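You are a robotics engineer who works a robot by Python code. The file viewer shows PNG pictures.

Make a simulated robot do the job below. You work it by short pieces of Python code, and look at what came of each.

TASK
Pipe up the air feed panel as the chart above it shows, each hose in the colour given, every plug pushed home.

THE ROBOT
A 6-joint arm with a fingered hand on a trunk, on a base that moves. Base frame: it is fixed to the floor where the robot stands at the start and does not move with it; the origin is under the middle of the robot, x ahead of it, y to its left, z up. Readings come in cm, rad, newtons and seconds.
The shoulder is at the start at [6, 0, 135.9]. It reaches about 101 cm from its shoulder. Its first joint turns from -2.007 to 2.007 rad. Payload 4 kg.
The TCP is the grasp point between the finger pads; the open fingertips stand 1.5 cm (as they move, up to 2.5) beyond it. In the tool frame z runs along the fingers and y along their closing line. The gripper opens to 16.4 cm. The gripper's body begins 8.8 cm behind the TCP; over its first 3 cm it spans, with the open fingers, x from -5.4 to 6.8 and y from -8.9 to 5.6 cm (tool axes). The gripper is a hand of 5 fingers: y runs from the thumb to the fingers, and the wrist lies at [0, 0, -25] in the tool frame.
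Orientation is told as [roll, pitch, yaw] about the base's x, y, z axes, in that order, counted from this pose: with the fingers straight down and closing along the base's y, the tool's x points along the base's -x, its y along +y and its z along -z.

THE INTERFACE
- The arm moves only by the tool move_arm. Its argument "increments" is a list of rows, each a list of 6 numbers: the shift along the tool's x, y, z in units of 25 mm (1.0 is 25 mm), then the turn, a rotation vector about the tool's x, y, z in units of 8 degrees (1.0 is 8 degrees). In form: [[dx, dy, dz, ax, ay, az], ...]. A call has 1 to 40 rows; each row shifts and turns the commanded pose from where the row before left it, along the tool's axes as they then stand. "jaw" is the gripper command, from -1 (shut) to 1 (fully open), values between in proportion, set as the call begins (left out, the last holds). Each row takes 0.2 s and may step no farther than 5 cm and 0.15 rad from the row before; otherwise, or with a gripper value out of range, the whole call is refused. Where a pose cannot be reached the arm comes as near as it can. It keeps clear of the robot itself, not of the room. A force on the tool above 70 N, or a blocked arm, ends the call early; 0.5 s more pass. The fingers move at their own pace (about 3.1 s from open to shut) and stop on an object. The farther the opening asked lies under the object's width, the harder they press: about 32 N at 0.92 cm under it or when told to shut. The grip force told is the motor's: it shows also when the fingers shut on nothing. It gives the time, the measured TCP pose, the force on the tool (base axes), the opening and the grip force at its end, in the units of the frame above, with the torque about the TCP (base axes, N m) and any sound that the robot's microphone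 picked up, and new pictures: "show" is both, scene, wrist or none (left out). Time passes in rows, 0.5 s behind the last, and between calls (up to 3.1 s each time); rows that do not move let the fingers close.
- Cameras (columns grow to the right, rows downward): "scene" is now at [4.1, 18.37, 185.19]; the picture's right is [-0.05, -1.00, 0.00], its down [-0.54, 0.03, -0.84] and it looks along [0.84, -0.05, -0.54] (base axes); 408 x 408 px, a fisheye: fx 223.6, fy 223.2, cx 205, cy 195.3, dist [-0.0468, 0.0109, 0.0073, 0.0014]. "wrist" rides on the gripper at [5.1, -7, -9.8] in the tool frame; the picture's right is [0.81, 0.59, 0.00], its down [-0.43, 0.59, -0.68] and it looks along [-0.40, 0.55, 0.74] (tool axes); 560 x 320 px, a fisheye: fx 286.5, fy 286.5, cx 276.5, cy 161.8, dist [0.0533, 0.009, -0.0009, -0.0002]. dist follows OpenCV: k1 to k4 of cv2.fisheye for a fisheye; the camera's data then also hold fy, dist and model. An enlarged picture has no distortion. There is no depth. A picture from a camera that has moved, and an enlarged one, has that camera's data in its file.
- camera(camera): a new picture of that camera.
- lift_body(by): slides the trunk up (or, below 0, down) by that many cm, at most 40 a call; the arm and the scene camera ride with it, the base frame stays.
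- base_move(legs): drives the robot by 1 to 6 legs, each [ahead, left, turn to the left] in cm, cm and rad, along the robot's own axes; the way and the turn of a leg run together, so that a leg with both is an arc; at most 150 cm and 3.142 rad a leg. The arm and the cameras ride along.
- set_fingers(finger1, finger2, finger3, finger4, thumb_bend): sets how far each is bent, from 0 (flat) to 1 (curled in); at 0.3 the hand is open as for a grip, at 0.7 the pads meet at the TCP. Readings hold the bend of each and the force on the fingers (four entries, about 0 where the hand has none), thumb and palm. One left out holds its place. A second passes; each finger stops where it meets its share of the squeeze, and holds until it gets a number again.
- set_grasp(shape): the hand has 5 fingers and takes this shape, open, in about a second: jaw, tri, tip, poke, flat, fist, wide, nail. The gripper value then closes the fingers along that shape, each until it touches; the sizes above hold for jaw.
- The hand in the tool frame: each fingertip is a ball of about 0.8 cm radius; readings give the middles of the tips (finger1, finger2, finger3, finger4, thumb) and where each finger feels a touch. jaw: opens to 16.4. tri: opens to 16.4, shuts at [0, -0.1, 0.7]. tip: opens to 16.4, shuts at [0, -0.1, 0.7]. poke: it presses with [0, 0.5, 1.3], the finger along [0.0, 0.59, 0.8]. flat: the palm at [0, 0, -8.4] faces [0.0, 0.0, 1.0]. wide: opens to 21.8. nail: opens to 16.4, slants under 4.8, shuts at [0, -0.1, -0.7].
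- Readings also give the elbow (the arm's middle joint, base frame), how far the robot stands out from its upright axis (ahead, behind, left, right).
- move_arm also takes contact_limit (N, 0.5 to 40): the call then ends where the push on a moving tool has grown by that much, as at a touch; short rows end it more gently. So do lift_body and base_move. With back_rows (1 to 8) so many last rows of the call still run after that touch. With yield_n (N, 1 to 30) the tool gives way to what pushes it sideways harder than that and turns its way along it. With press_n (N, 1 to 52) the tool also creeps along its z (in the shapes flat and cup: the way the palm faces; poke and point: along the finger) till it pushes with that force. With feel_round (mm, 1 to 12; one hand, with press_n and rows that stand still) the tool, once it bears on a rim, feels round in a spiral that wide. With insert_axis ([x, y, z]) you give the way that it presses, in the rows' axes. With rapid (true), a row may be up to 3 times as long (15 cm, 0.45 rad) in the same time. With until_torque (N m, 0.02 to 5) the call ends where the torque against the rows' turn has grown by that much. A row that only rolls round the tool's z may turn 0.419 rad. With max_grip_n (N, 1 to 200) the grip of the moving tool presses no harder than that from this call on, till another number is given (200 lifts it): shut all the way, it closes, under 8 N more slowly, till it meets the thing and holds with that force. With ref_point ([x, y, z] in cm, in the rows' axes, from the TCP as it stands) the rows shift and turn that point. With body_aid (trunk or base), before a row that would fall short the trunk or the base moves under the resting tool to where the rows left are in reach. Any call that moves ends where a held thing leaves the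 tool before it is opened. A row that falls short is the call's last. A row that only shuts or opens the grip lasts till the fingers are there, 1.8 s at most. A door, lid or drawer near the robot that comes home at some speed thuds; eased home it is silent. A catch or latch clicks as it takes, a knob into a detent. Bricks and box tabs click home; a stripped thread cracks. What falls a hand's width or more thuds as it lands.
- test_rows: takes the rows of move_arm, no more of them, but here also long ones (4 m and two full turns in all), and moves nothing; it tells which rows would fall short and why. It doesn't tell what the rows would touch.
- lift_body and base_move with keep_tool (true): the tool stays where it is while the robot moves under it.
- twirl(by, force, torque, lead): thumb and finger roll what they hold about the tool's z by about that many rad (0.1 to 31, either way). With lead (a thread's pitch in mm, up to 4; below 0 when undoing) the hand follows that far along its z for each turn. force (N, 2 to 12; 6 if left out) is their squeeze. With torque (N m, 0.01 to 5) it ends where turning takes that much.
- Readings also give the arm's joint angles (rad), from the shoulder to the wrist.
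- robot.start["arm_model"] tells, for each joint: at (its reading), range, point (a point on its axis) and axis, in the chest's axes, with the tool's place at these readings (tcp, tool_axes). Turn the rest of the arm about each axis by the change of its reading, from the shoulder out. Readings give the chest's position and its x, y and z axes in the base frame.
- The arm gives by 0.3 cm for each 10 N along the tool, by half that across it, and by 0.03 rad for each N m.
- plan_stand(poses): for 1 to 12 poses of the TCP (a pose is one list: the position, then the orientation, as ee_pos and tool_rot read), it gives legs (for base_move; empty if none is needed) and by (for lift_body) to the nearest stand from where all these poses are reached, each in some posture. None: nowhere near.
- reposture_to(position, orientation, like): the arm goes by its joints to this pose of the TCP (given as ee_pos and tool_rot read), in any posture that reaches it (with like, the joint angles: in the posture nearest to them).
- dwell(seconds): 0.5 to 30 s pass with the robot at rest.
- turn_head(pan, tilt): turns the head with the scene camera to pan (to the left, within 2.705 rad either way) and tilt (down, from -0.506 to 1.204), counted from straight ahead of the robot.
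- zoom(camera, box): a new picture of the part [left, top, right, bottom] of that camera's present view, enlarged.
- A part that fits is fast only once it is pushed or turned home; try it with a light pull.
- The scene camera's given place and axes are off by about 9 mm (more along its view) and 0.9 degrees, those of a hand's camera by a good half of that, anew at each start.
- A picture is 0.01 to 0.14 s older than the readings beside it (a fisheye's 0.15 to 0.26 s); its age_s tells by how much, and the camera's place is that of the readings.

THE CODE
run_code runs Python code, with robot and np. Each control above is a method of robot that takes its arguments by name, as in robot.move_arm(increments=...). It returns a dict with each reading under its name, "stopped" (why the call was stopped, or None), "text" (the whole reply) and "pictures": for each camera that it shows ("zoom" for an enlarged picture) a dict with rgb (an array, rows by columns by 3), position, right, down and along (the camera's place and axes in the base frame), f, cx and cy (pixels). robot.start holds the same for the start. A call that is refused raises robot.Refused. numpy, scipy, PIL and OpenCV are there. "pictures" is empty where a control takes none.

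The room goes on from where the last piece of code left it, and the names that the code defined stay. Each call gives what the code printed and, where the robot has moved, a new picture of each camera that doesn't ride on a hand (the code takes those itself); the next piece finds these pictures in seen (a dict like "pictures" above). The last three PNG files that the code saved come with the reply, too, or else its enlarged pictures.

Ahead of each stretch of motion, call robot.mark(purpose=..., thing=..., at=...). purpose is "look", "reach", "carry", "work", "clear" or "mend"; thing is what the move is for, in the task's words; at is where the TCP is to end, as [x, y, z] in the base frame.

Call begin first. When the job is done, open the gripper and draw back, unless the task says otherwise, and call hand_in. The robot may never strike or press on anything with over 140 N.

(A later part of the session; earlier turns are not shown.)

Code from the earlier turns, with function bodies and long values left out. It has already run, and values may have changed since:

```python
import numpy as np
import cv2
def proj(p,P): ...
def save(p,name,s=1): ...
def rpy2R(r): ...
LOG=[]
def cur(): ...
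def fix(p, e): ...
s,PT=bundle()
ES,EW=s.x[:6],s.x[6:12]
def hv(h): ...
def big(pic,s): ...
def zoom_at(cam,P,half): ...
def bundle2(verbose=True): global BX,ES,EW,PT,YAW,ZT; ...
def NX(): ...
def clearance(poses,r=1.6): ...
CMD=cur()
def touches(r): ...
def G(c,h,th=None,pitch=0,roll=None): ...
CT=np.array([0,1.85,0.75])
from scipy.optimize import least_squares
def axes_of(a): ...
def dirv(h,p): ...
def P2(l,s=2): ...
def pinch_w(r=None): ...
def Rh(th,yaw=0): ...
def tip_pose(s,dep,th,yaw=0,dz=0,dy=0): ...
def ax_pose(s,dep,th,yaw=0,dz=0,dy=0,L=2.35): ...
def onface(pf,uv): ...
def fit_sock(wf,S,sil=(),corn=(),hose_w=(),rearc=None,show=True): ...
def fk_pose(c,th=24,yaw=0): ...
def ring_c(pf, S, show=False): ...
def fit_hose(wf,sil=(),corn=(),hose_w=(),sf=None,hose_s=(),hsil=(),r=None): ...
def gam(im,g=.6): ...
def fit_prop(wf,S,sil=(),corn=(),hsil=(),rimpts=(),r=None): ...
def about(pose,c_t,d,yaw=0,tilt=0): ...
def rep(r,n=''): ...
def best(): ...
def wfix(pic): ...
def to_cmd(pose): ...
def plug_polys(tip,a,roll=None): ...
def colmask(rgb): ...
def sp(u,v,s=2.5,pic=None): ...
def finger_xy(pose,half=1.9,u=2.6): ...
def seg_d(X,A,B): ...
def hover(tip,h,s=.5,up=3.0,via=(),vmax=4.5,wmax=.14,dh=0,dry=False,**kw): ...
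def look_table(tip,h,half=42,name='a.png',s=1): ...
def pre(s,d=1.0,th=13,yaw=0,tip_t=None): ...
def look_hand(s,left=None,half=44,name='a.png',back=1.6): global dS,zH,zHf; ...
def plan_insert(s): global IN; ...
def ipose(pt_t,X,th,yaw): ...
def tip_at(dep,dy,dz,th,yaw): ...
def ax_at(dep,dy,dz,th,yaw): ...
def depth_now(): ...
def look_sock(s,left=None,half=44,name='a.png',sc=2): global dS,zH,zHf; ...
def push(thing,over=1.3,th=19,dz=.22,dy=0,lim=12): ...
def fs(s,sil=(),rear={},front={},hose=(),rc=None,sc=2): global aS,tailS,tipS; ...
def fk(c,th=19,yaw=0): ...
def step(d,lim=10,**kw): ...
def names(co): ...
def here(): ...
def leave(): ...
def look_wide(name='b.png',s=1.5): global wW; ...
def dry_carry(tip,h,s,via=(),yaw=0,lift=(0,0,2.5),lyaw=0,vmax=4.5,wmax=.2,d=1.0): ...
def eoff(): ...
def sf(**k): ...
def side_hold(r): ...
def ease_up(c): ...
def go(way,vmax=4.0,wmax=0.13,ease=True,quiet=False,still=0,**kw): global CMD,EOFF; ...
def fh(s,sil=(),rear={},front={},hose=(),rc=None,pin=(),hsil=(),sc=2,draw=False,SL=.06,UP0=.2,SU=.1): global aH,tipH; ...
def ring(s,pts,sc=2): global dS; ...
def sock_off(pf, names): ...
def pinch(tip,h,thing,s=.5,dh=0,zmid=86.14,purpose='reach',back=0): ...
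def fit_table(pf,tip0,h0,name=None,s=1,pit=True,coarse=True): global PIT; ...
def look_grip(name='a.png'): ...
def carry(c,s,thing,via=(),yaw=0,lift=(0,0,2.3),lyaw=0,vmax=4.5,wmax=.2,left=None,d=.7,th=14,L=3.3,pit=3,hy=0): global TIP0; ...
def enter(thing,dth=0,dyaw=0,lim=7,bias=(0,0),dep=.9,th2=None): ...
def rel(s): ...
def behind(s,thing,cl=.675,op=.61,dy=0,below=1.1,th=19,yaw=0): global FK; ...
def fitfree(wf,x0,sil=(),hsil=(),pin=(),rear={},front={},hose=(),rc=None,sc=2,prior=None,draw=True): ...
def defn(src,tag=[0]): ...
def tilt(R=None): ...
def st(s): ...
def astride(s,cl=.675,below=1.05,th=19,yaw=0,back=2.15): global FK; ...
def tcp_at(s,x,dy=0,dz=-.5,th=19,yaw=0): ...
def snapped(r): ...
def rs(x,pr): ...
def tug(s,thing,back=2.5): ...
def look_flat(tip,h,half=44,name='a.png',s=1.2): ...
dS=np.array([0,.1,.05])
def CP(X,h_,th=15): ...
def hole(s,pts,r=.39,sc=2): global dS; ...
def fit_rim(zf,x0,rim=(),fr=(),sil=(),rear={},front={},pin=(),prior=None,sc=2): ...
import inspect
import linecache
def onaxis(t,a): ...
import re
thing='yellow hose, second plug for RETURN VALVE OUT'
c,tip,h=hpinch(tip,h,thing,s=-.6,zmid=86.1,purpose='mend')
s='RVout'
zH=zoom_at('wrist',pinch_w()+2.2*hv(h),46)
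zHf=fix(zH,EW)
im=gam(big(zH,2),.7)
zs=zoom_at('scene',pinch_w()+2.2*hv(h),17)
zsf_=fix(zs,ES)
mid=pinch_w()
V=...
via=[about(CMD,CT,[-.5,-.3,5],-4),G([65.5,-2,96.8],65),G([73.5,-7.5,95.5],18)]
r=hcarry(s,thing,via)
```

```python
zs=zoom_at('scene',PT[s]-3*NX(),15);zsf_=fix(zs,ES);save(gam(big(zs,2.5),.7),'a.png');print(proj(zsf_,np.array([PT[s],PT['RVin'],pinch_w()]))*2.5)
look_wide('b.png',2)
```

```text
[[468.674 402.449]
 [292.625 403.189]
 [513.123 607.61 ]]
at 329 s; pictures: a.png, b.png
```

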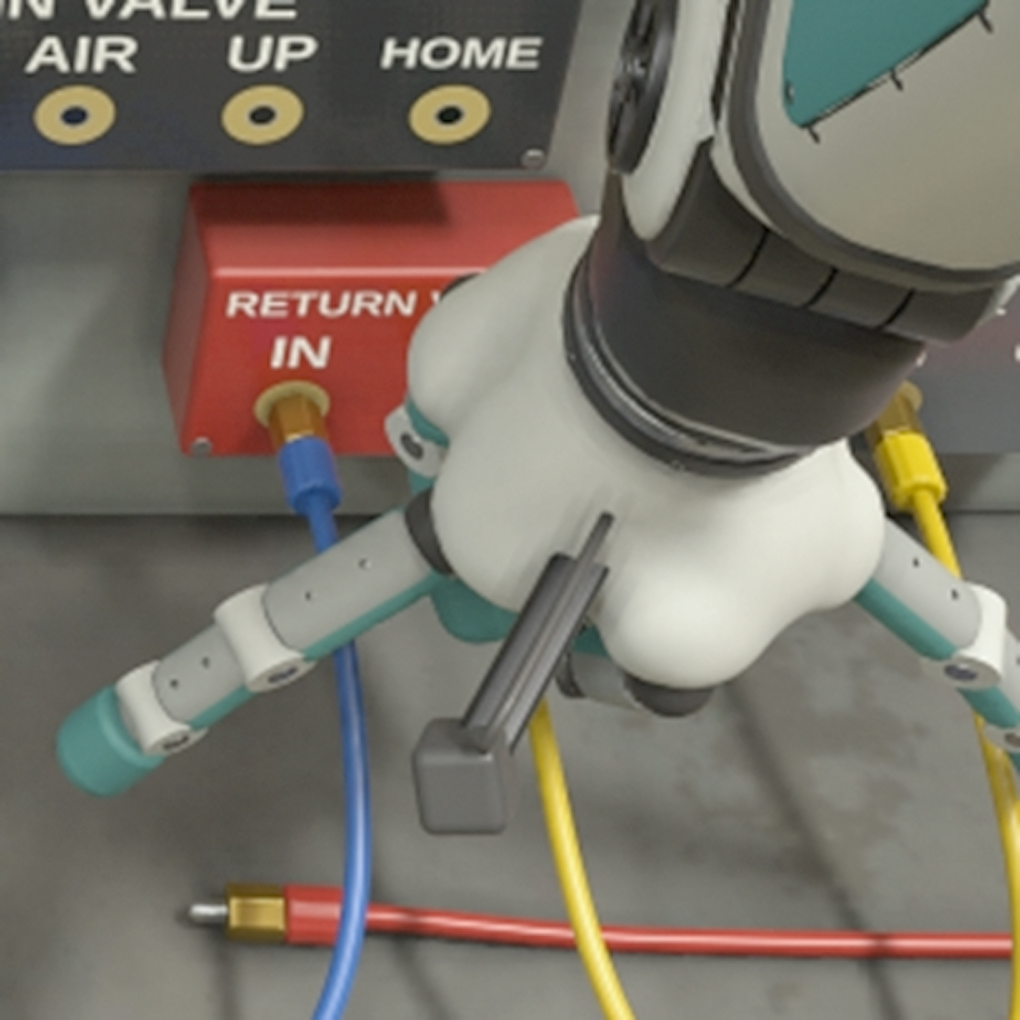

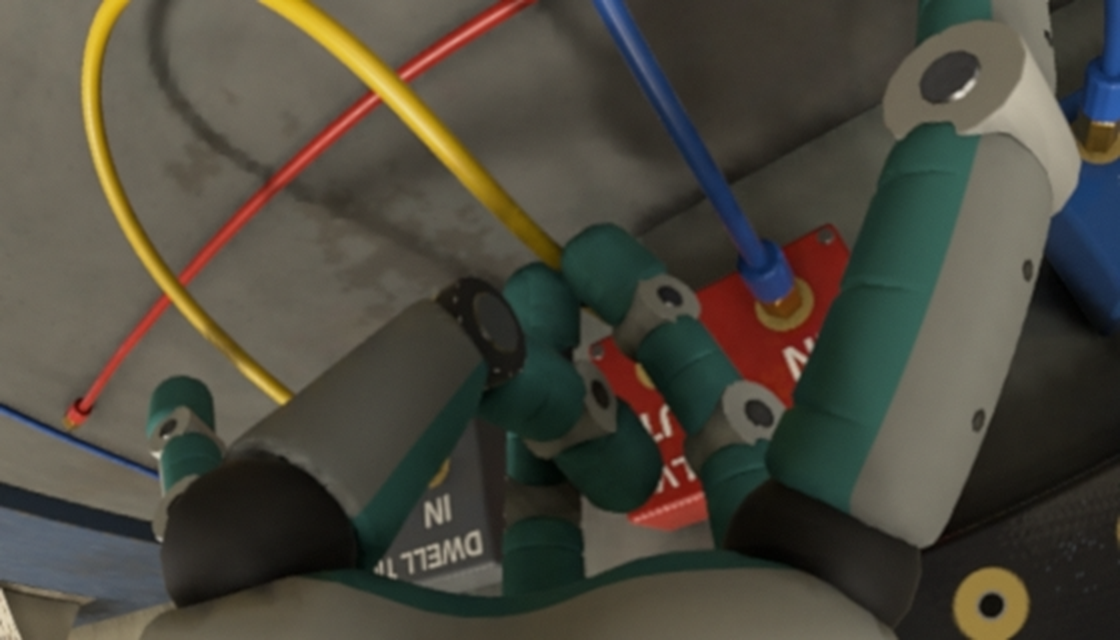

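```python
zw2=zoom_at('wrist',pinch_w()-4*NX()+[0,0,-1],85);zw2f=fix(zw2,EW);save(gam(big(zw2,2),.7),'a.png')
zs2=zoom_at('scene',pinch_w()-5*NX()+[0,-2,-1],20);zs2f=fix(zs2,ES);save(gam(big(zs2,2.5),.7),'b.png')
print(proj(zs2f,np.array([PT['RVin'],PT['HOME'],PT['UP'],PT['DTin']]))*2.5)
```

```text
[[ 130.625   72.189]
 [ 287.987 -219.883]
 [ 101.425 -219.429]
 [ 721.983   69.704]]
at 329 s; pictures: a.png, b.png
```

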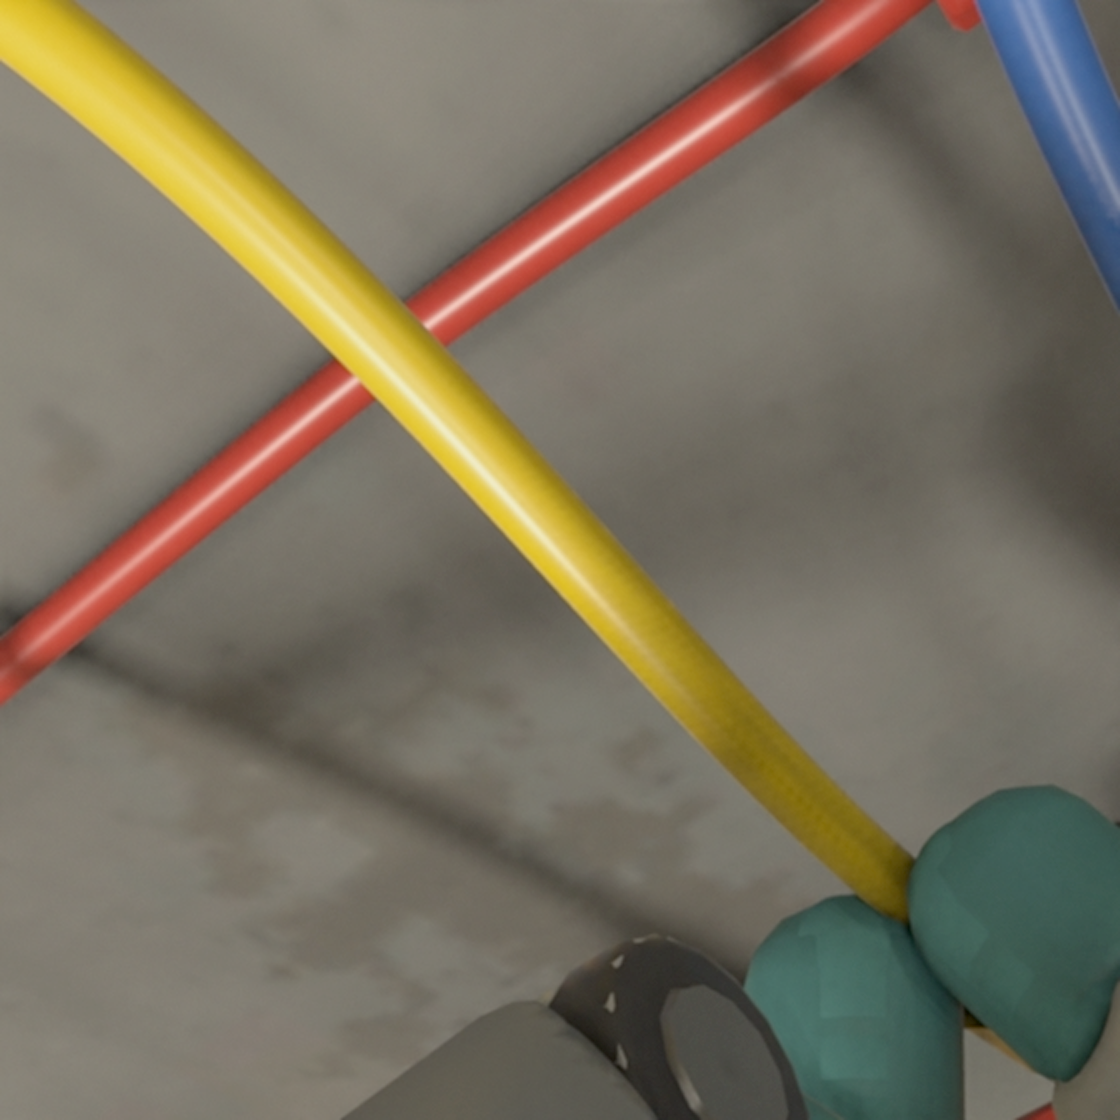

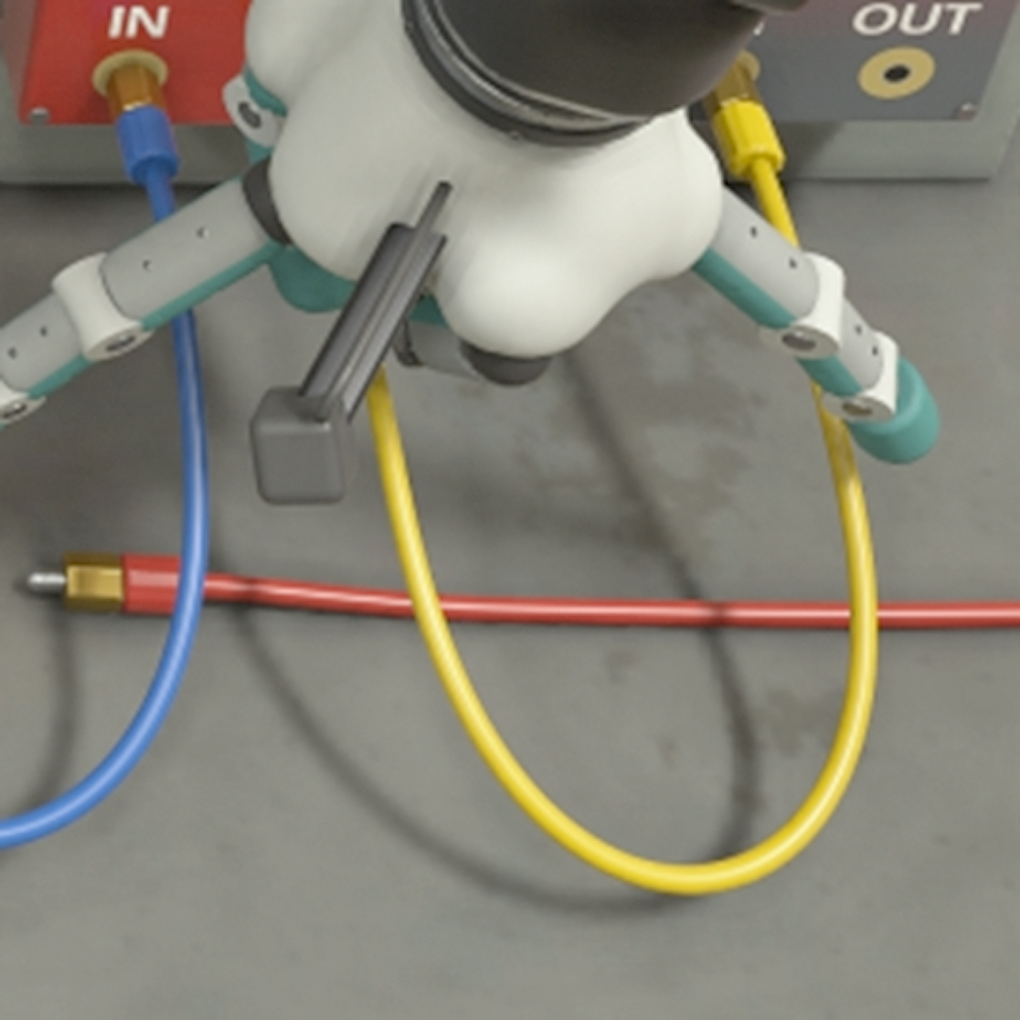

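```python
defn('''
def trace(pf,seed,sc,w,step=10):
    # centre points and widths of a hose along a seed polyline (picture px at scale sc); w = rough width there
    g=pf['rgb'].astype(np.float32);S_=P2(seed,sc);w=w/sc;out=[]
    for A,B in zip(S_[:-1],S_[1:]):
        d=B-A;n=int(max(np.linalg.norm(d)//step,1));nr=np.array([-d[1],d[0]])/np.linalg.norm(d);t=np.arange(-w*1.1,w*1.1,.25)
        for k in range(n):
            c=A+d*k/n;X=(c+t[:,None]*nr).astype(np.float32)
            pr=np.mean([cv2.remap(g,(X[:,0]+j*nr[1])[None].astype(np.float32),(X[:,1]-j*nr[0])[None].astype(np.float32),cv2.INTER_LINEAR,borderMode=cv2.BORDER_REPLICATE)[0] for j in(-2,-1,0,1,2)],0)
            ch=pr.max(1)-pr.min(1);sat=ch/(pr.max(1)+8)
            if max(sat[:3].max(),sat[-3:].max())>.25 or sat.max()<.4: continue
            m=np.where(sat>.38)[0];e=[]
            for i,sg in((m[0],1),(m[-1],-1)):
                k_=int(max(w*.12,3)*4);ii=np.clip(i+sg*np.arange(-k_,k_),0,len(t)-1);v=ch[ii];hi=v[k_:].max();lo=v[:3].mean();j=np.argmax(v>(hi+lo)/2);e.append(t[ii[j]])
            out.append([*(c+nr*np.mean(e)),e[1]-e[0]])
    return np.array(out)
def hose3(tip,a,Lp,kp,kl,kv,Lh=14,n=57):
    s=np.linspace(0,Lh,n);ds=s[1];sa=np.minimum(s,Lp-LT);sb=np.maximum(s-(Lp-LT),0)
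    ps=np.arctan2(a[1],a[0])+kl[0]*sb+kl[1]*sb**2/2+kl[2]*sb**3/6;pt=np.arcsin(a[2])+kp*sa+kv[0]*sb+kv[1]*sb**2/2+kv[2]*sb**3/6
    D=-np.c_[np.cos(ps)*np.cos(pt),np.sin(ps)*np.cos(pt),np.sin(pt)];return tip-LT*a+np.vstack([[0,0,0],np.cumsum((D[1:]+D[:-1])/2*ds,0)])
def fit3(views,x0,KP=(.04,.025),UP=(.15,.15),LAT=(0,.06),prior=None,draw=True):
    A48=np.linspace(0,2*np.pi,49);mid=pinch_w()
    def geo(x):
        tip=x[:3];a=dirv(x[3],x[4]);Lp=(tip-mid)@a;return tip,a,Lp,hose3(tip,a,max(Lp,LT),x[6],x[7:10],x[10:13])
    def rs(x):
        tip,a,Lp,H=geo(x);out=[]
        for v in views:
            zf=v['pic'];sc=v.get('sc',2);pxcm=zf['f']/np.linalg.norm(zf['position']-tip+3*a);sg=v.get('sg',.025);off=x[13:15]*pxcm if v.get('shift') else 0
            Q=lambda k:P2(v[k],sc)+off
            if 'rim' in v: out.append(polyd(proj(zf,ringp(tip,a,LT-.1,.68,A48)),Q('rim'))/pxcm/sg)
            if 'fr' in v: out.append(polyd(proj(zf,ringp(tip,a,LP+LH+.1,.68,A48)),Q('fr'))/pxcm/sg)
            if 'sil' in v: out.append(hull_d(proj(zf,plug_polys(tip,a,x[5])[0]),Q('sil'))/pxcm/sg/.6)
            if 'hsil' in v: out.append(hull_d(proj(zf,plug_polys(tip,a,x[5])[1]),Q('hsil'))/pxcm/sg)
            if 'pin' in v: out.append(hull_d(proj(zf,pinV(tip,a)),Q('pin'))/pxcm/sg)
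            if 'hose' in v: out.append(polyd(proj(zf,H),Q('hose'))/pxcm/sg/2)
            if 'tr' in v: out.append(polyd(proj(zf,H),v['tr'][:,:2]+off)/pxcm/.04)
            for d,k_ in((LP+LH,'rear'),(LP,'front')):
                for k,uv in v.get(k_,{}).items(): out.append((proj(zf,ringp(tip,a,d,RS,x[5]+k*np.pi/3))[0]-P2(uv,sc)-off)/pxcm/sg)
        j=np.interp(Lp-LT,np.linspace(0,14,57),np.arange(57));e=mid-(H[int(j)]+(j%1)*(H[min(int(j)+1,56)]-H[int(j)]));l,u=axes_of(a)
        out.append([(x[6]-KP[0])/KP[1],(e@l-LAT[0])/LAT[1],(e@u-UP[0])/UP[1]]);out.append(x[7:13]/[.1,.02,.003,.1,.02,.003]);out.append(x[13:15]/.12)
        if prior: out.append(prior(tip,a))
        rs.e=(e@l,e@u);return np.concatenate([np.ravel(o) for o in out])
    b=min([least_squares(rs,np.r_[x0,ro,KP[0],np.zeros(8)],loss='soft_l1',x_scale=np.r_[.1,.1,.1,1,1,.1,.02,.02,.005,.001,.02,.005,.001,.1,.1]) for ro in(.5,.9,1.3)],key=lambda o:o.cost);x=b.x;t_,a_,Lp,H=geo(x);rs(x)
    sd=np.sqrt(np.diag(np.linalg.inv(b.jac.T@b.jac+1e-4*np.eye(len(x)))));y=cur()[1]@frame_t(AL,13)[:,0]
    print('tip',np.round(t_,2),'head %.1f (in hand %.1f) pitch %.1f'%(x[3]-np.degrees(YAW),x[3]-np.degrees(np.arctan2(y[1],y[0])),x[4]),'L %.2f lat %.2f up %.2f'%(Lp,*rs.e),'rms %.2f'%np.sqrt(np.mean(b.fun**2)),'sd',np.round(sd[:5],2),'k',np.round(x[6:13],3),'shift',np.round(x[13:],2))
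    if draw:
        for v,nm in zip(views,('b.png','c.png')):
            im=gam(big(v['pic'],1.3),.7);draw_plug(im,v['pic'],t_,a_,1.3);cv2.polylines(im,[np.round((proj(v['pic'],H)+.5)*1.3).astype(np.int32)],False,(255,0,255),1);save(im,nm)
    return t_,a_,H
''')
tw=trace(zw2f,[(865,862),(750,750),(600,585),(450,410),(300,260),(150,120)],2,90,step=18)
ts=trace(zs2f,[(385,440),(400,510),(420,590),(450,670),(490,745),(540,810)],2.5,34,step=10)
print(len(tw),len(ts),np.round(tw[:,2],1))
V2=[dict(pic=zHf,sil=[(395,576),(460,615),(525,655)],rim=[(392,570),(435,570)],hose=[(20,85),(120,185),(205,258)]),dict(pic=zw2f,tr=tw),dict(pic=zs2f,tr=ts,shift=True)]
t_,a_,H=fit3(V2,np.r_[pinch_w()+5.3*NX(),2,3]);print(np.round(t_-PT[s]-dS,2))
dd=np.array([np.linalg.norm(proj(zw2f,H)-q,axis=1).argmin() for q in tw[:,:2]]);dep=(H[dd]-zw2f['position'])@zw2f['along'];print(dd*.25,np.round(tw[:,2]*dep/zw2f['f'],3))
```

```text
22 12 [32.5 33.  33.8 34.2 35.2 35.5 36.2 36.8 37.  37.8 38.5 38.8 39.  39.5 39.8 40.  41.5 42.  42.2 42.8 43.  43.5]
tip [84.83 -9.89 92.52] head -2.4 (in hand -2.3) pitch -9.1 L 5.43 lat -0.01 up 0.21 rms 0.42 sd [0.21 0.13 0.25 1.12 2.2 ] k [ 0.051 -0.012  0.009  0.     0.108 -0.011 -0.001] shift [-0.13  0.01]
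[-0.92  0.03 -1.26]
[2.75 3.25 3.5  4.   4.25 4.5  5.   5.25 5.5  5.75 6.   6.25 6.5  6.75 7.   7.25 8.25 8.5  8.75 9.   9.25 9.5 ] [0.557 0.55  0.556 0.55  0.559 0.556 0.553 0.554 0.551 0.556 0.56  0.557 0.554 0.555 0.552 0.549 0.545 0.546 0.543 0.543 0.541 0.541]
at 329 s; pictures: b.png, c.png
```

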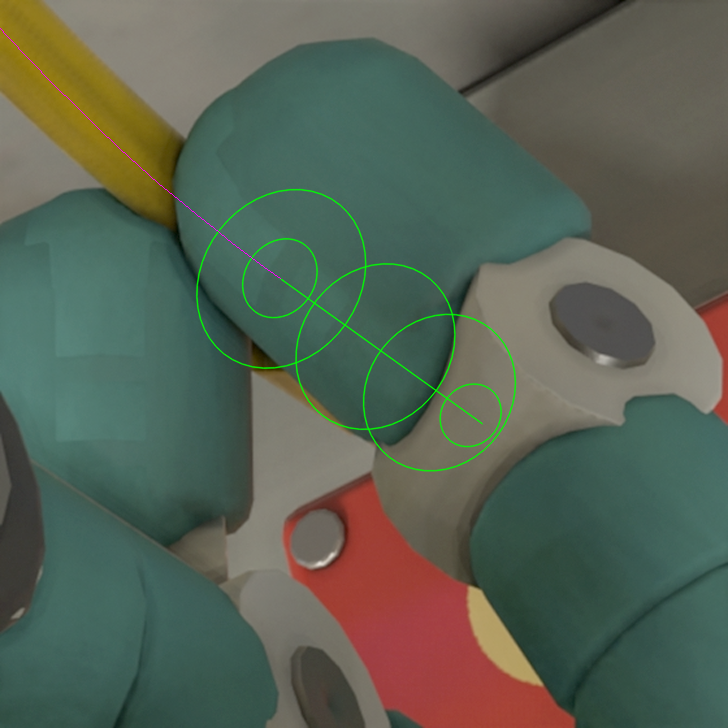

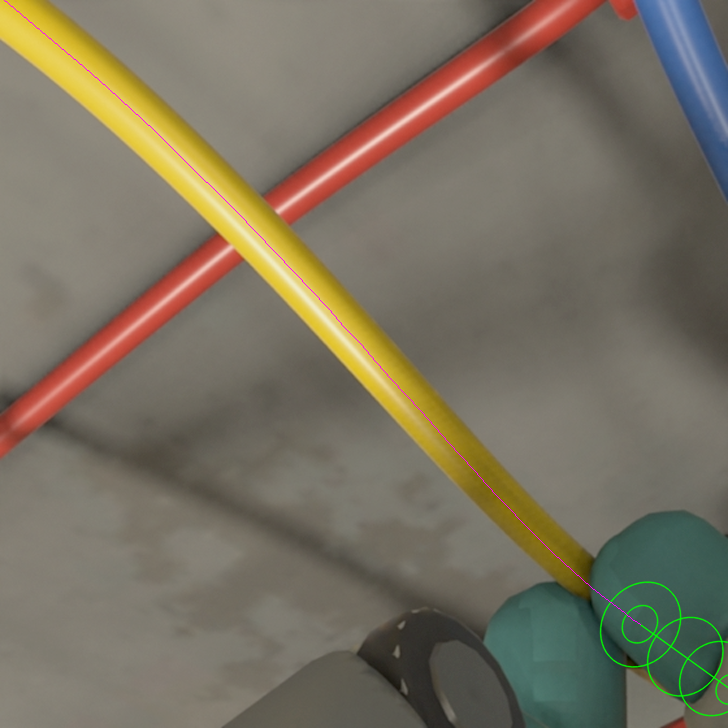

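```python
defn('''
def hview(s,left=None,half=46):
    global zw2f,zs2f
    hlook(s,left,half)
    zw2=zoom_at('wrist',pinch_w()-4*NX()+[0,0,-1],85);zw2f=fix(zw2,EW)
    zs2=zoom_at('scene',pinch_w()-5*NX()+[0,-1,-1],20);zs2f=fix(zs2,ES)
def autotr(pf,H,s0,s1,w,step):
    i=np.arange(int(s0*4),int(s1*4)+1,4);P=proj(pf,H[i]);pxcm=pf['f']/np.linalg.norm(pf['position']-H[i].mean(0))
    T_=trace(pf,(P+.5)*2-.5,2,2*w*pxcm,step)
    if len(T_)==0: return np.zeros((0,3))
    md=np.median(T_[:,2]);return T_[(T_[:,2]>.78*md)&(T_[:,2]<1.25*md)]
''')
tipH,aH=t_,a_;plan_insert(s);p,R=cur();H_t=(H-p)@R;print(IN['th'],IN['yaw'])
tg=tip_at(-.55,0,0,24,IN['yaw']+1.5);print(np.round(tg[0]-CMD[0],2),clearance([tg],(1.,11.7)))
robot.mark(purpose='carry',thing=thing,at=[float(x) for x in tg[0]])
r=go([tg],vmax=1,wmax=.07,ease=False,still=2);st(s);hview(s)
p,R=cur();Hp=p+H_t@R.T
im=gam(big(zw2f,1.5),.7);cv2.polylines(im,[np.round((proj(zw2f,Hp)+.5)*1.5).astype(np.int32)],False,(255,0,255),1);save(im,'b.png')
im=gam(big(zs2f,2.5),.7);cv2.polylines(im,[np.round((proj(zs2f,Hp)+.5)*2.5).astype(np.int32)],False,(255,0,255),1);save(im,'c.png')
```

```text
16.787525116324172 -0.0718465276543647
[ 0.21 -0.17  0.48] {'table': (7.93, 'f1', 0), 'panel': (7.75, 'f3', 0), 'blocks': (4.35, 'f3', 0), 'barrel': (8.39, 'body', 0)}
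t 330.1 4 | stop:  | pos [78.95, -9.85, 94.64] err [0.13 0.18 0.18] F [0.4, 0.4, -0.6] ff [0.0, 0.0, 0.2, 0.0, 0.0] j6 0.176 []
   tips [[1.02, 0.46, 0.79], [-0.66, 0.65, 0.83]] touch [0, 0] bend [0.69, 0.69] rel [-5.97  0.26  0.35] tcp -6.80 th 24.1
   no ring
at 330 s; pictures: scene, a.png, b.png, c.png
```

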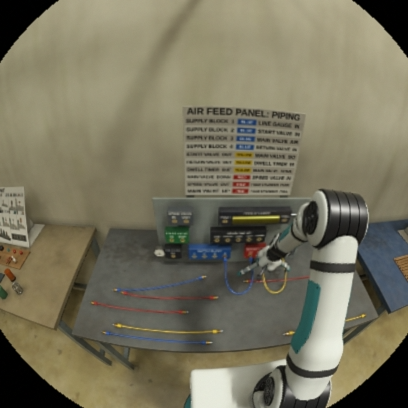

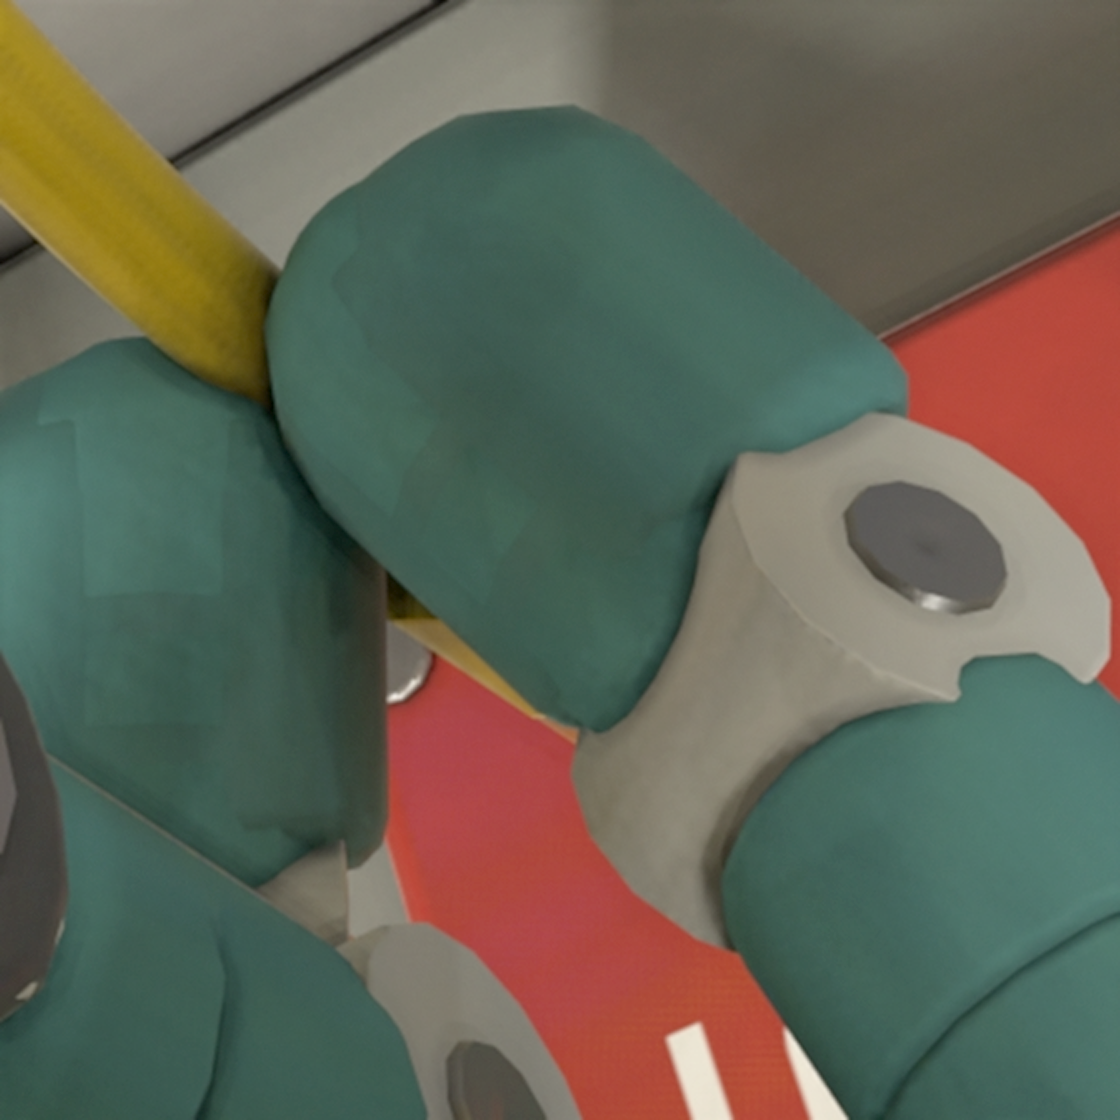

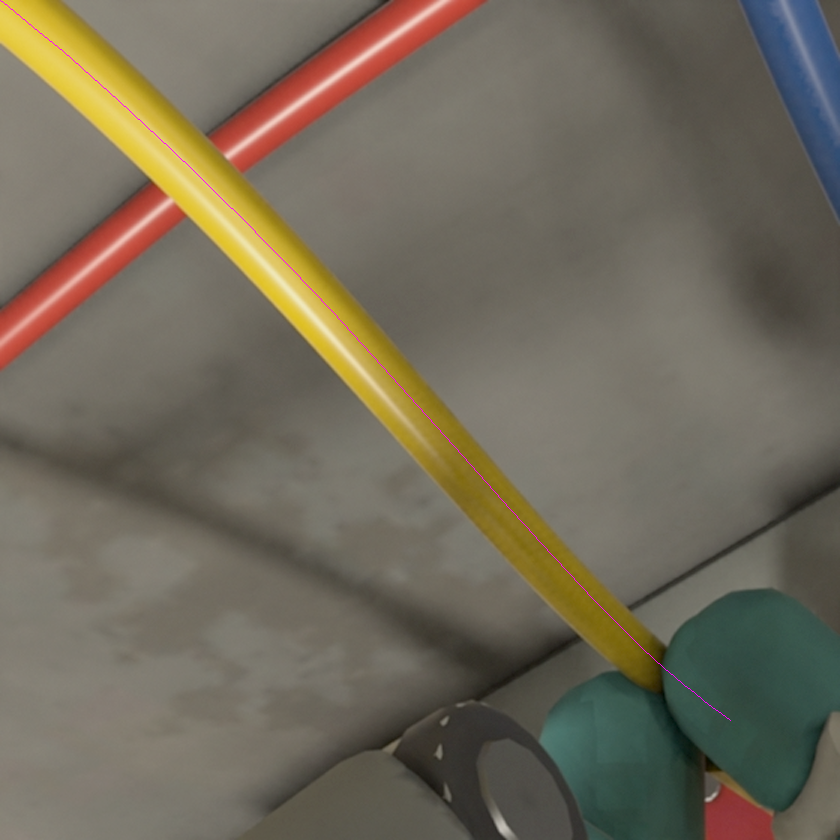

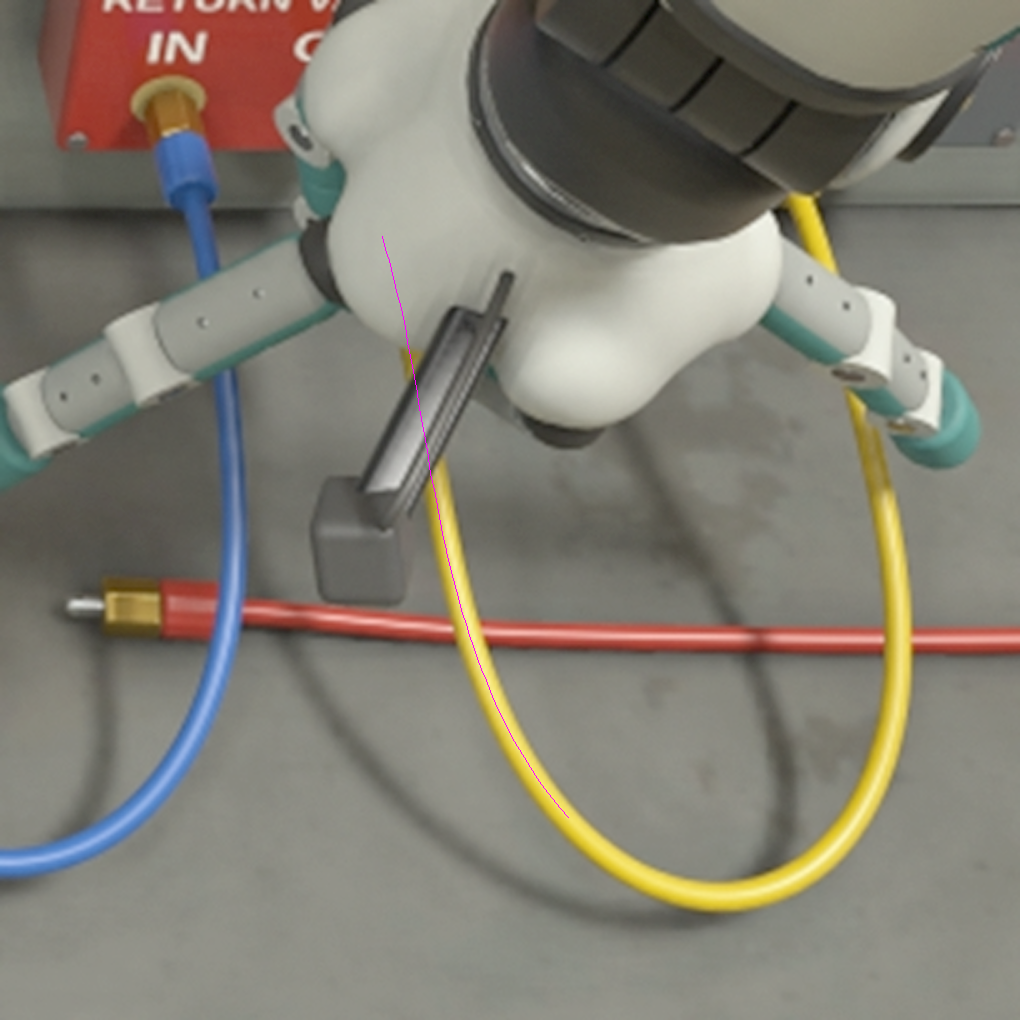

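```python
def circ(pf,pts,r=None,x0=None):
    X=np.array([onface(pf,q) for q in P2(pts,2)])[:,1:]
    o=least_squares(lambda x:np.hypot(*(X-x[:2]).T)-(r or x[2]),np.r_[X.mean(0) if x0 is None else x0,.2]);return o.x
c0=circ(V2[0]['pic'],[(531,822),(488,876),(447,835),(495,783),(520,860),(460,865)]);c1=circ(zHf,[(387,703),(410,698),(428,678),(432,655)],c0[2],c0[:2])
dS=np.r_[0,np.array([.111,.046])+c1[:2]-c0[:2]];print(c0,c1,dS)
tw=autotr(zw2f,Hp,2.8,9.5,.6,18);ts=autotr(zs2f,Hp,6.5,13.5,.7,10);print(len(tw),len(ts))
V3=[dict(pic=zHf,sil=[(395,625),(460,668),(528,712)],rim=[(392,617),(435,617)],fr=[(540,717)],hose=[(20,108),(120,228),(205,310)]),dict(pic=zw2f,tr=tw),dict(pic=zs2f,tr=ts,shift=True)]
t_,a_,H=fit3(V3,np.r_[pinch_w()+5.3*NX(),-2,-2],UP=(.2,.12));print(np.round(t_-PT[s]-dS,2))
dd=np.array([np.linalg.norm(proj(zw2f,H)-q,axis=1).argmin() for q in tw[:,:2]]);dep=(H[dd]-zw2f['position'])@zw2f['along'];print(dd*.25,np.round(tw[:,2]*dep/zw2f['f'],3))
```

```text
[-12.102  92.275   0.304] [-12.23   92.203   0.2  ] [ 0.    -0.016 -0.026]
19 6
tip [84.88 -9.7  94.27] head 1.6 (in hand 0.2) pitch 3.0 L 5.09 lat 0.04 up 0.15 rms 0.31 sd [0.19 0.21 0.29 2.2  3.2 ] k [ 0.037 -0.04   0.01   0.002  0.059  0.    -0.001] shift [-0.05  0.01]
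Traceback (most recent call last):
  File "code264", line 8, in <module>
    t_,a_,H=fit3(V3,np.r_[pinch_w()+5.3*NX(),-2,-2],UP=(.2,.12));print(np.round(t_-PT[s]-dS,2))
            ~~~~^^^^^^^^^^^^^^^^^^^^^^^^^^^^^^^^^^^^^^^^^^^^^^^^
  File "code19", line 9, in draw_plug
    for d,r in((RP,RP),(LP,RS),(LP+LH,RS),(LP+LH+LS,RS),(LP+LH+LS,RH)): pl(circ(tip-d*a,a,r))
                                                                           ~~~~^^^^^^^^^^^^^
  File "code264", line 2, in circ
    X=np.array([onface(pf,q) for q in P2(pts,2)])[:,1:]
                ~~~~~~^^^^^^
  File "code77", line 2, in onface
    d=ray(pf,*uv);t=((PT['S4']-pf['position'])@NX())/(d@NX());return pf['position']+t*d
TypeError: Value after * must be an iterable, not numpy.float64
at 330 s; pictures: none, as the robot has not moved
```

```python
circ2=circ
for n in range(1,30):
    t=''.join(linecache.getlines('code%d'%n))
    m=re.search(r"def circ\(.*?(?=\ndef |\n[a-zA-Z])",t,re.S)
    if m: print(n,m.group(0));exec(m.group(0),globals())
src=inspect.getsource(fit3).replace("""            for d,k_ in((LP+LH,'rear')""","""            if v.get('wid'):
                Pj=proj(zf,H);ii=np.array([np.interp(q[1],np.sort(Pj[:,1]),np.arange(57)[np.argsort(Pj[:,1])]) for q in v['tr']]);dp=np.interp(ii,np.arange(57),(H-zf['position'])@zf['along']);wd=v['tr'][:,2]*dp/zf['f'];out.append((wd-wd.mean())/.009);out.append([(wd.mean()-WD[0])/WD[1]]);rs.wd=wd
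            for d,k_ in((LP+LH,'rear')""").replace("    if draw:","    if hasattr(rs,'wd'): print('   width',np.round(rs.wd[::2],3))\n    if draw:")
WD=(.555,.02);defn(src)
ts=trace(zs2f,[(442,490),(455,570),(478,660),(505,720),(545,785),(580,828)],2.5,34,step=10);print(len(ts))
V3=[dict(pic=zHf,sil=[(395,625),(460,668),(528,712)],rim=[(392,617),(435,617)],fr=[(540,717)],hose=[(20,108),(120,228),(205,310)]),dict(pic=zw2f,tr=tw,wid=True),dict(pic=zs2f,tr=ts,shift=True)]
t_,a_,H=fit3(V3,np.r_[pinch_w()+5.3*NX(),-2,-2],UP=(.2,.12));print(np.round(t_-PT[s]-dS,2))
t2,a2,H2=fit3(V3,np.r_[pinch_w()+5.3*NX(),-2,-2],UP=(.2,.12),prior=lambda t,a:[((t-pinch_w())@a-5.35)/.08],draw=False);print(np.round(t2-PT[s]-dS,2))
```

```text
19 def circ(c,a,r,n=48):
    e1=np.cross(a,[0,0,1.]);e1=e1/np.linalg.norm(e1) if np.linalg.norm(e1)>1e-6 else np.array([1.,0,0]);e2=np.cross(a,e1);t=np.linspace(0,2*np.pi,n)
    return c+r*(np.outer(np.cos(t),e1)+np.outer(np.sin(t),e2))
11
tip [84.76 -9.5  94.53] head 3.7 (in hand 2.4) pitch 5.9 L 4.99 lat 0.03 up 0.12 rms 0.32 sd [0.2  0.36 0.47 3.89 5.51] k [ 0.041 -0.05   0.014  0.001  0.067 -0.006 -0.   ] shift [-0.02  0.01]
   width [0.571 0.564 0.561 0.557 0.561 0.565 0.565 0.568 0.561 0.563]
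[-0.99  0.55  0.83]
tip [85.08 -9.81 94.13] head 1.0 (in hand -0.4) pitch 2.4 L 5.29 lat 0.10 up 0.24 rms 0.40 sd [0.1  0.15 0.22 1.67 2.71] k [ 0.032 -0.031  0.01   0.001  0.084 -0.008 -0.001] shift [-0.02  0.01]
   width [0.574 0.565 0.561 0.558 0.561 0.565 0.565 0.568 0.562 0.564]
[-0.67  0.24  0.43]
at 330 s; pictures: b.png, c.png
```

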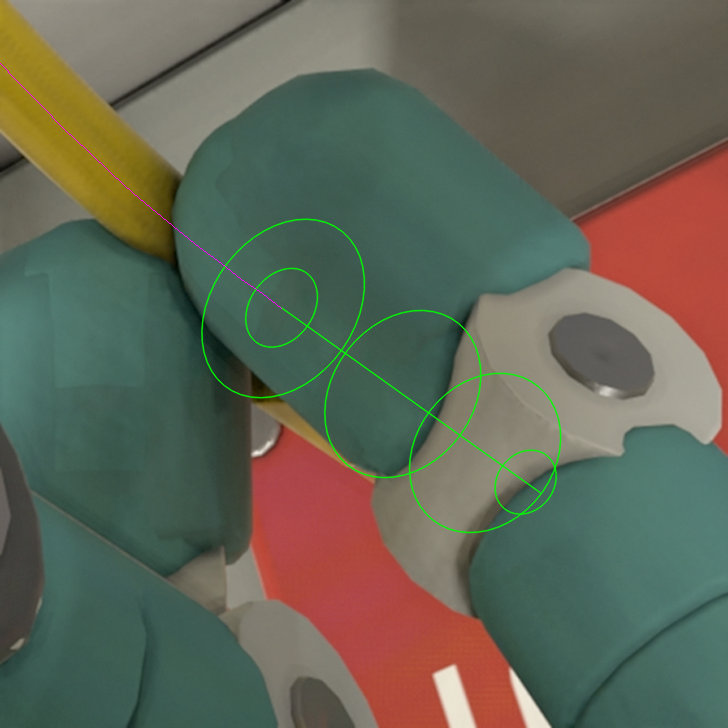

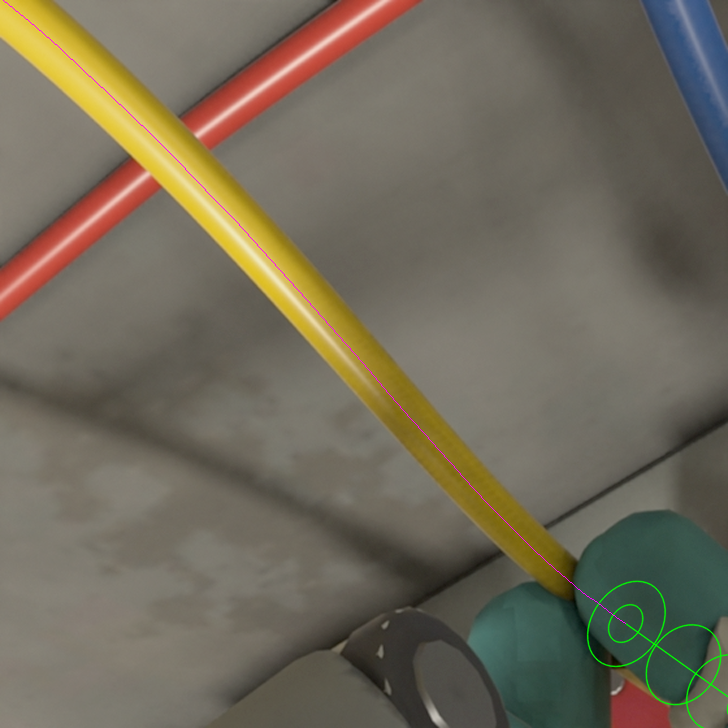

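```python
def camF(pf): return pf['position'],np.c_[pf['right'],pf['down'],pf['along']]
c0_,R0_=camF(V[0]['pic'])
# zoom pictures have their own axes, so use the tool poses instead
r0=[r for r in LOG if abs(r['clock']-324.6)<.06][-1];p0=np.array(r0['ee_pos']);R0=rpy2R(r0['tool_rot']);p,R=cur()
tq=p+R@R0.T@(np.array([56.47,4.99,87.46])-p0);aq=R@R0.T@dirv(121.3+np.degrees(YAW),-2.9)
print(np.round(tq-PT[s]-dS,2),np.degrees(np.arcsin(aq[2])),np.degrees(np.arctan2(aq[1],aq[0])-YAW))
t3,a3,H3=fit3(V3,np.r_[pinch_w()+5.3*NX(),-2,-2],UP=(.2,.12),prior=lambda t,a:np.r_[((t-pinch_w())@a-5.35)/.1,(a[2]-aq[2])/.035,(a[2]-np.sin(np.radians(-1.8)))/.05],draw=False);print(np.round(t3-PT[s]-dS,2))
```

```text
[-1.69  3.37  2.21] 17.92713518600599 32.82148751611253
tip [84.74 -9.48 94.54] head 3.5 (in hand -29.0) pitch 5.5 L 4.98 lat 0.34 up 0.28 rms 1.14 sd [0.27 0.38 0.48 3.88 5.31] k [ 0.032 -0.048  0.013  0.001  0.069 -0.006 -0.   ] shift [-0.03  0.01]
   width [0.567 0.56  0.557 0.553 0.557 0.561 0.561 0.564 0.557 0.56 ]
[-1.02  0.57  0.84]
at 330 s; pictures: none, as the robot has not moved
```

```python
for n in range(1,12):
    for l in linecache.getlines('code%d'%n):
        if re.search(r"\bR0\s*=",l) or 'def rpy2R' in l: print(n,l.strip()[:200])
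R0=np.diag([-1.,1,-1]);print(tilt())
import dis,types
used=set()
def names(c):
    for i in dis.get_instructions(c):
        if i.opname=='LOAD_GLOBAL': used.add(i.argval)
    for k in c.co_consts:
        if isinstance(k,types.CodeType): names(k)
for k,v in list(globals().items()):
    if isinstance(v,types.FunctionType) and v.__code__.co_filename.startswith(('code','<','def')): names(v.__code__)
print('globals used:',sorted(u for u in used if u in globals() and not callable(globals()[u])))
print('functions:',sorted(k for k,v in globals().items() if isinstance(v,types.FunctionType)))
pq=np.array(r0['ee_pos']);Rq=rpy2R(r0['tool_rot']);p,R=cur()
tq=p+R@Rq.T@(np.array([56.47,4.99,87.46])-pq);aq=R@Rq.T@dirv(121.3+np.degrees(YAW),-2.9)
print(np.round(tq-PT[s]-dS,2),np.degrees(np.arcsin(aq[2])),np.degrees(np.arctan2(aq[1],aq[0])-YAW))
t3,a3,H3=fit3(V3,np.r_[pinch_w()+5.3*NX(),-2,-2],UP=(.2,.12),prior=lambda t,a:np.r_[((t-pinch_w())@a-5.35)/.1,(a[2]-aq[2])/.035,(a[2]-np.sin(np.radians(-1.8)))/.05],draw=False);print(np.round(t3-PT[s]-dS,2))
```

```text
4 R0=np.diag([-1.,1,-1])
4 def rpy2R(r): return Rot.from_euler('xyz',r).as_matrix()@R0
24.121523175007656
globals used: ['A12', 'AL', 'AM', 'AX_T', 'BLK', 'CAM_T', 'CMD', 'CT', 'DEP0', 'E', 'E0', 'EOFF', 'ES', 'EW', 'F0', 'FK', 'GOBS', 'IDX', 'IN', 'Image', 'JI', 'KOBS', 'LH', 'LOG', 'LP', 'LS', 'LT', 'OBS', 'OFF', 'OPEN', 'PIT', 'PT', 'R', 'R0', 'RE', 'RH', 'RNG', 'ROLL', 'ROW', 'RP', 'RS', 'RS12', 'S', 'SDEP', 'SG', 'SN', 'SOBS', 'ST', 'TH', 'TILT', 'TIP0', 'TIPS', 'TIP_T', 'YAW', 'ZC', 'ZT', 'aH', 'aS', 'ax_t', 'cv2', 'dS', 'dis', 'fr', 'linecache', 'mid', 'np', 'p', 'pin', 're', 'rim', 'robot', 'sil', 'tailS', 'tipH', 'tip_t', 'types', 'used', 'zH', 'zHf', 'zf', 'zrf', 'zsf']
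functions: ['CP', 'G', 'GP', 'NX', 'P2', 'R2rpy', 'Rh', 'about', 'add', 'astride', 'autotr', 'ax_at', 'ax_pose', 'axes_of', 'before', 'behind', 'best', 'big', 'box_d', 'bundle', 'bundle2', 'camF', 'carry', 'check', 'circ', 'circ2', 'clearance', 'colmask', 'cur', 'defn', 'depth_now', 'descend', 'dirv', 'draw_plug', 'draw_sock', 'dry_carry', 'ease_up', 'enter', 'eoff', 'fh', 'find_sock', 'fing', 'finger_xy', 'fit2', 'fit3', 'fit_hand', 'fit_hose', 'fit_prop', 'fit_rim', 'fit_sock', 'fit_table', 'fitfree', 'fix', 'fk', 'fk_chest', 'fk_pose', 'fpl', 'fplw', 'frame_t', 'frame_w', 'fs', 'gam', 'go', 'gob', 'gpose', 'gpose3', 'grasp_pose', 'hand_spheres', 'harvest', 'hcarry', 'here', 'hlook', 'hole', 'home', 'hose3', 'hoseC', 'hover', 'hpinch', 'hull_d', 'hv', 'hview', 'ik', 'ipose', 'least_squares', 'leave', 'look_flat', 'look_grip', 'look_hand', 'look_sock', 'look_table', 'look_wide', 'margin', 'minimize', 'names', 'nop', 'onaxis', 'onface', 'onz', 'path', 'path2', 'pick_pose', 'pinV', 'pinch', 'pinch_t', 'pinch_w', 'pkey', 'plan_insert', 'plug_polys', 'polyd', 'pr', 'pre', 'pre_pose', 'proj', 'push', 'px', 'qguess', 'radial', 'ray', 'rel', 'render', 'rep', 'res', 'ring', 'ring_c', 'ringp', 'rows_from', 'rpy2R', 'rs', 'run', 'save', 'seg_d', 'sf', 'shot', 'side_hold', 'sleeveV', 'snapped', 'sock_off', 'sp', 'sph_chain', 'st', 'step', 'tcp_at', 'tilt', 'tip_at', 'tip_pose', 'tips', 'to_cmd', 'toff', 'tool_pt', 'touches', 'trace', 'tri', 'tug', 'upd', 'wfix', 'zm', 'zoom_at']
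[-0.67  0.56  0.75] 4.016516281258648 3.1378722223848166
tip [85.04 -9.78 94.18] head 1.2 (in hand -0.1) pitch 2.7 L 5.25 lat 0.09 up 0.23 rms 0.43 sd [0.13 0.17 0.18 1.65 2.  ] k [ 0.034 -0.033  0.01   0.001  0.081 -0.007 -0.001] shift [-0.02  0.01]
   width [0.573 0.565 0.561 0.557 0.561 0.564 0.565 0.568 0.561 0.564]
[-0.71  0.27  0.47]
at 330 s; pictures: none, as the robot has not moved
```

```python
defn('''
def hin(s,thing,dep=.65,lim=3.5,th=None,yaw=None,dy=0,dz=0):
    plan_insert(s);th=IN['th'] if th is None else th;yw=IN['yaw'] if yaw is None else yaw;d0=depth_now()
    way=[tip_at(min(d0+.3,-.3),dy,dz,th,yw),tip_at(.1,dy,dz,th,yw),tip_at(dep,dy,dz,th,yw)]
    d=way[0][0]-CMD[0];print('   first move',np.round(d,2))
    robot.mark(purpose='work',thing=thing,at=[float(x) for x in way[-1][0]])
    r=go(way,vmax=.35,wmax=.05,ease=False,still=2,contact_limit=lim);st(s)
    p,R=cur();print('   mean',r.get('mean force'),'rigid tip',np.round(p+R@IN['tip_t']-IN['S'],2));return r
''')
tipH=PT[s]+dS+[-.7,.33,.52];aH=dirv(1.5+np.degrees(YAW),3)
r=hin(s,thing);dS_=dS.copy();hlook(s);dS=dS_
```

```text
first move [ 0.29 -0.32 -0.52]
t 332.0 8 | stop:  | pos [80.17, -10.3, 94.03] err [0.   0.08 0.09] F [-2.6, -0.1, -0.3] ff [0.0, 0.1, 0.0, 0.1, 0.0] j6 0.19 []
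   tips [[0.94, 0.33, 0.58], [-0.65, 0.34, 0.68]] touch [0, 0] bend [0.7, 0.7] rel [-5.02 -0.1  -0.12] tcp -5.57 th 23.9
   mean [-2.38, -0.05, -0.3] rigid tip [ 0.52 -0.12 -0.11]
   no ring
at 332 s; pictures: scene, a.png
```

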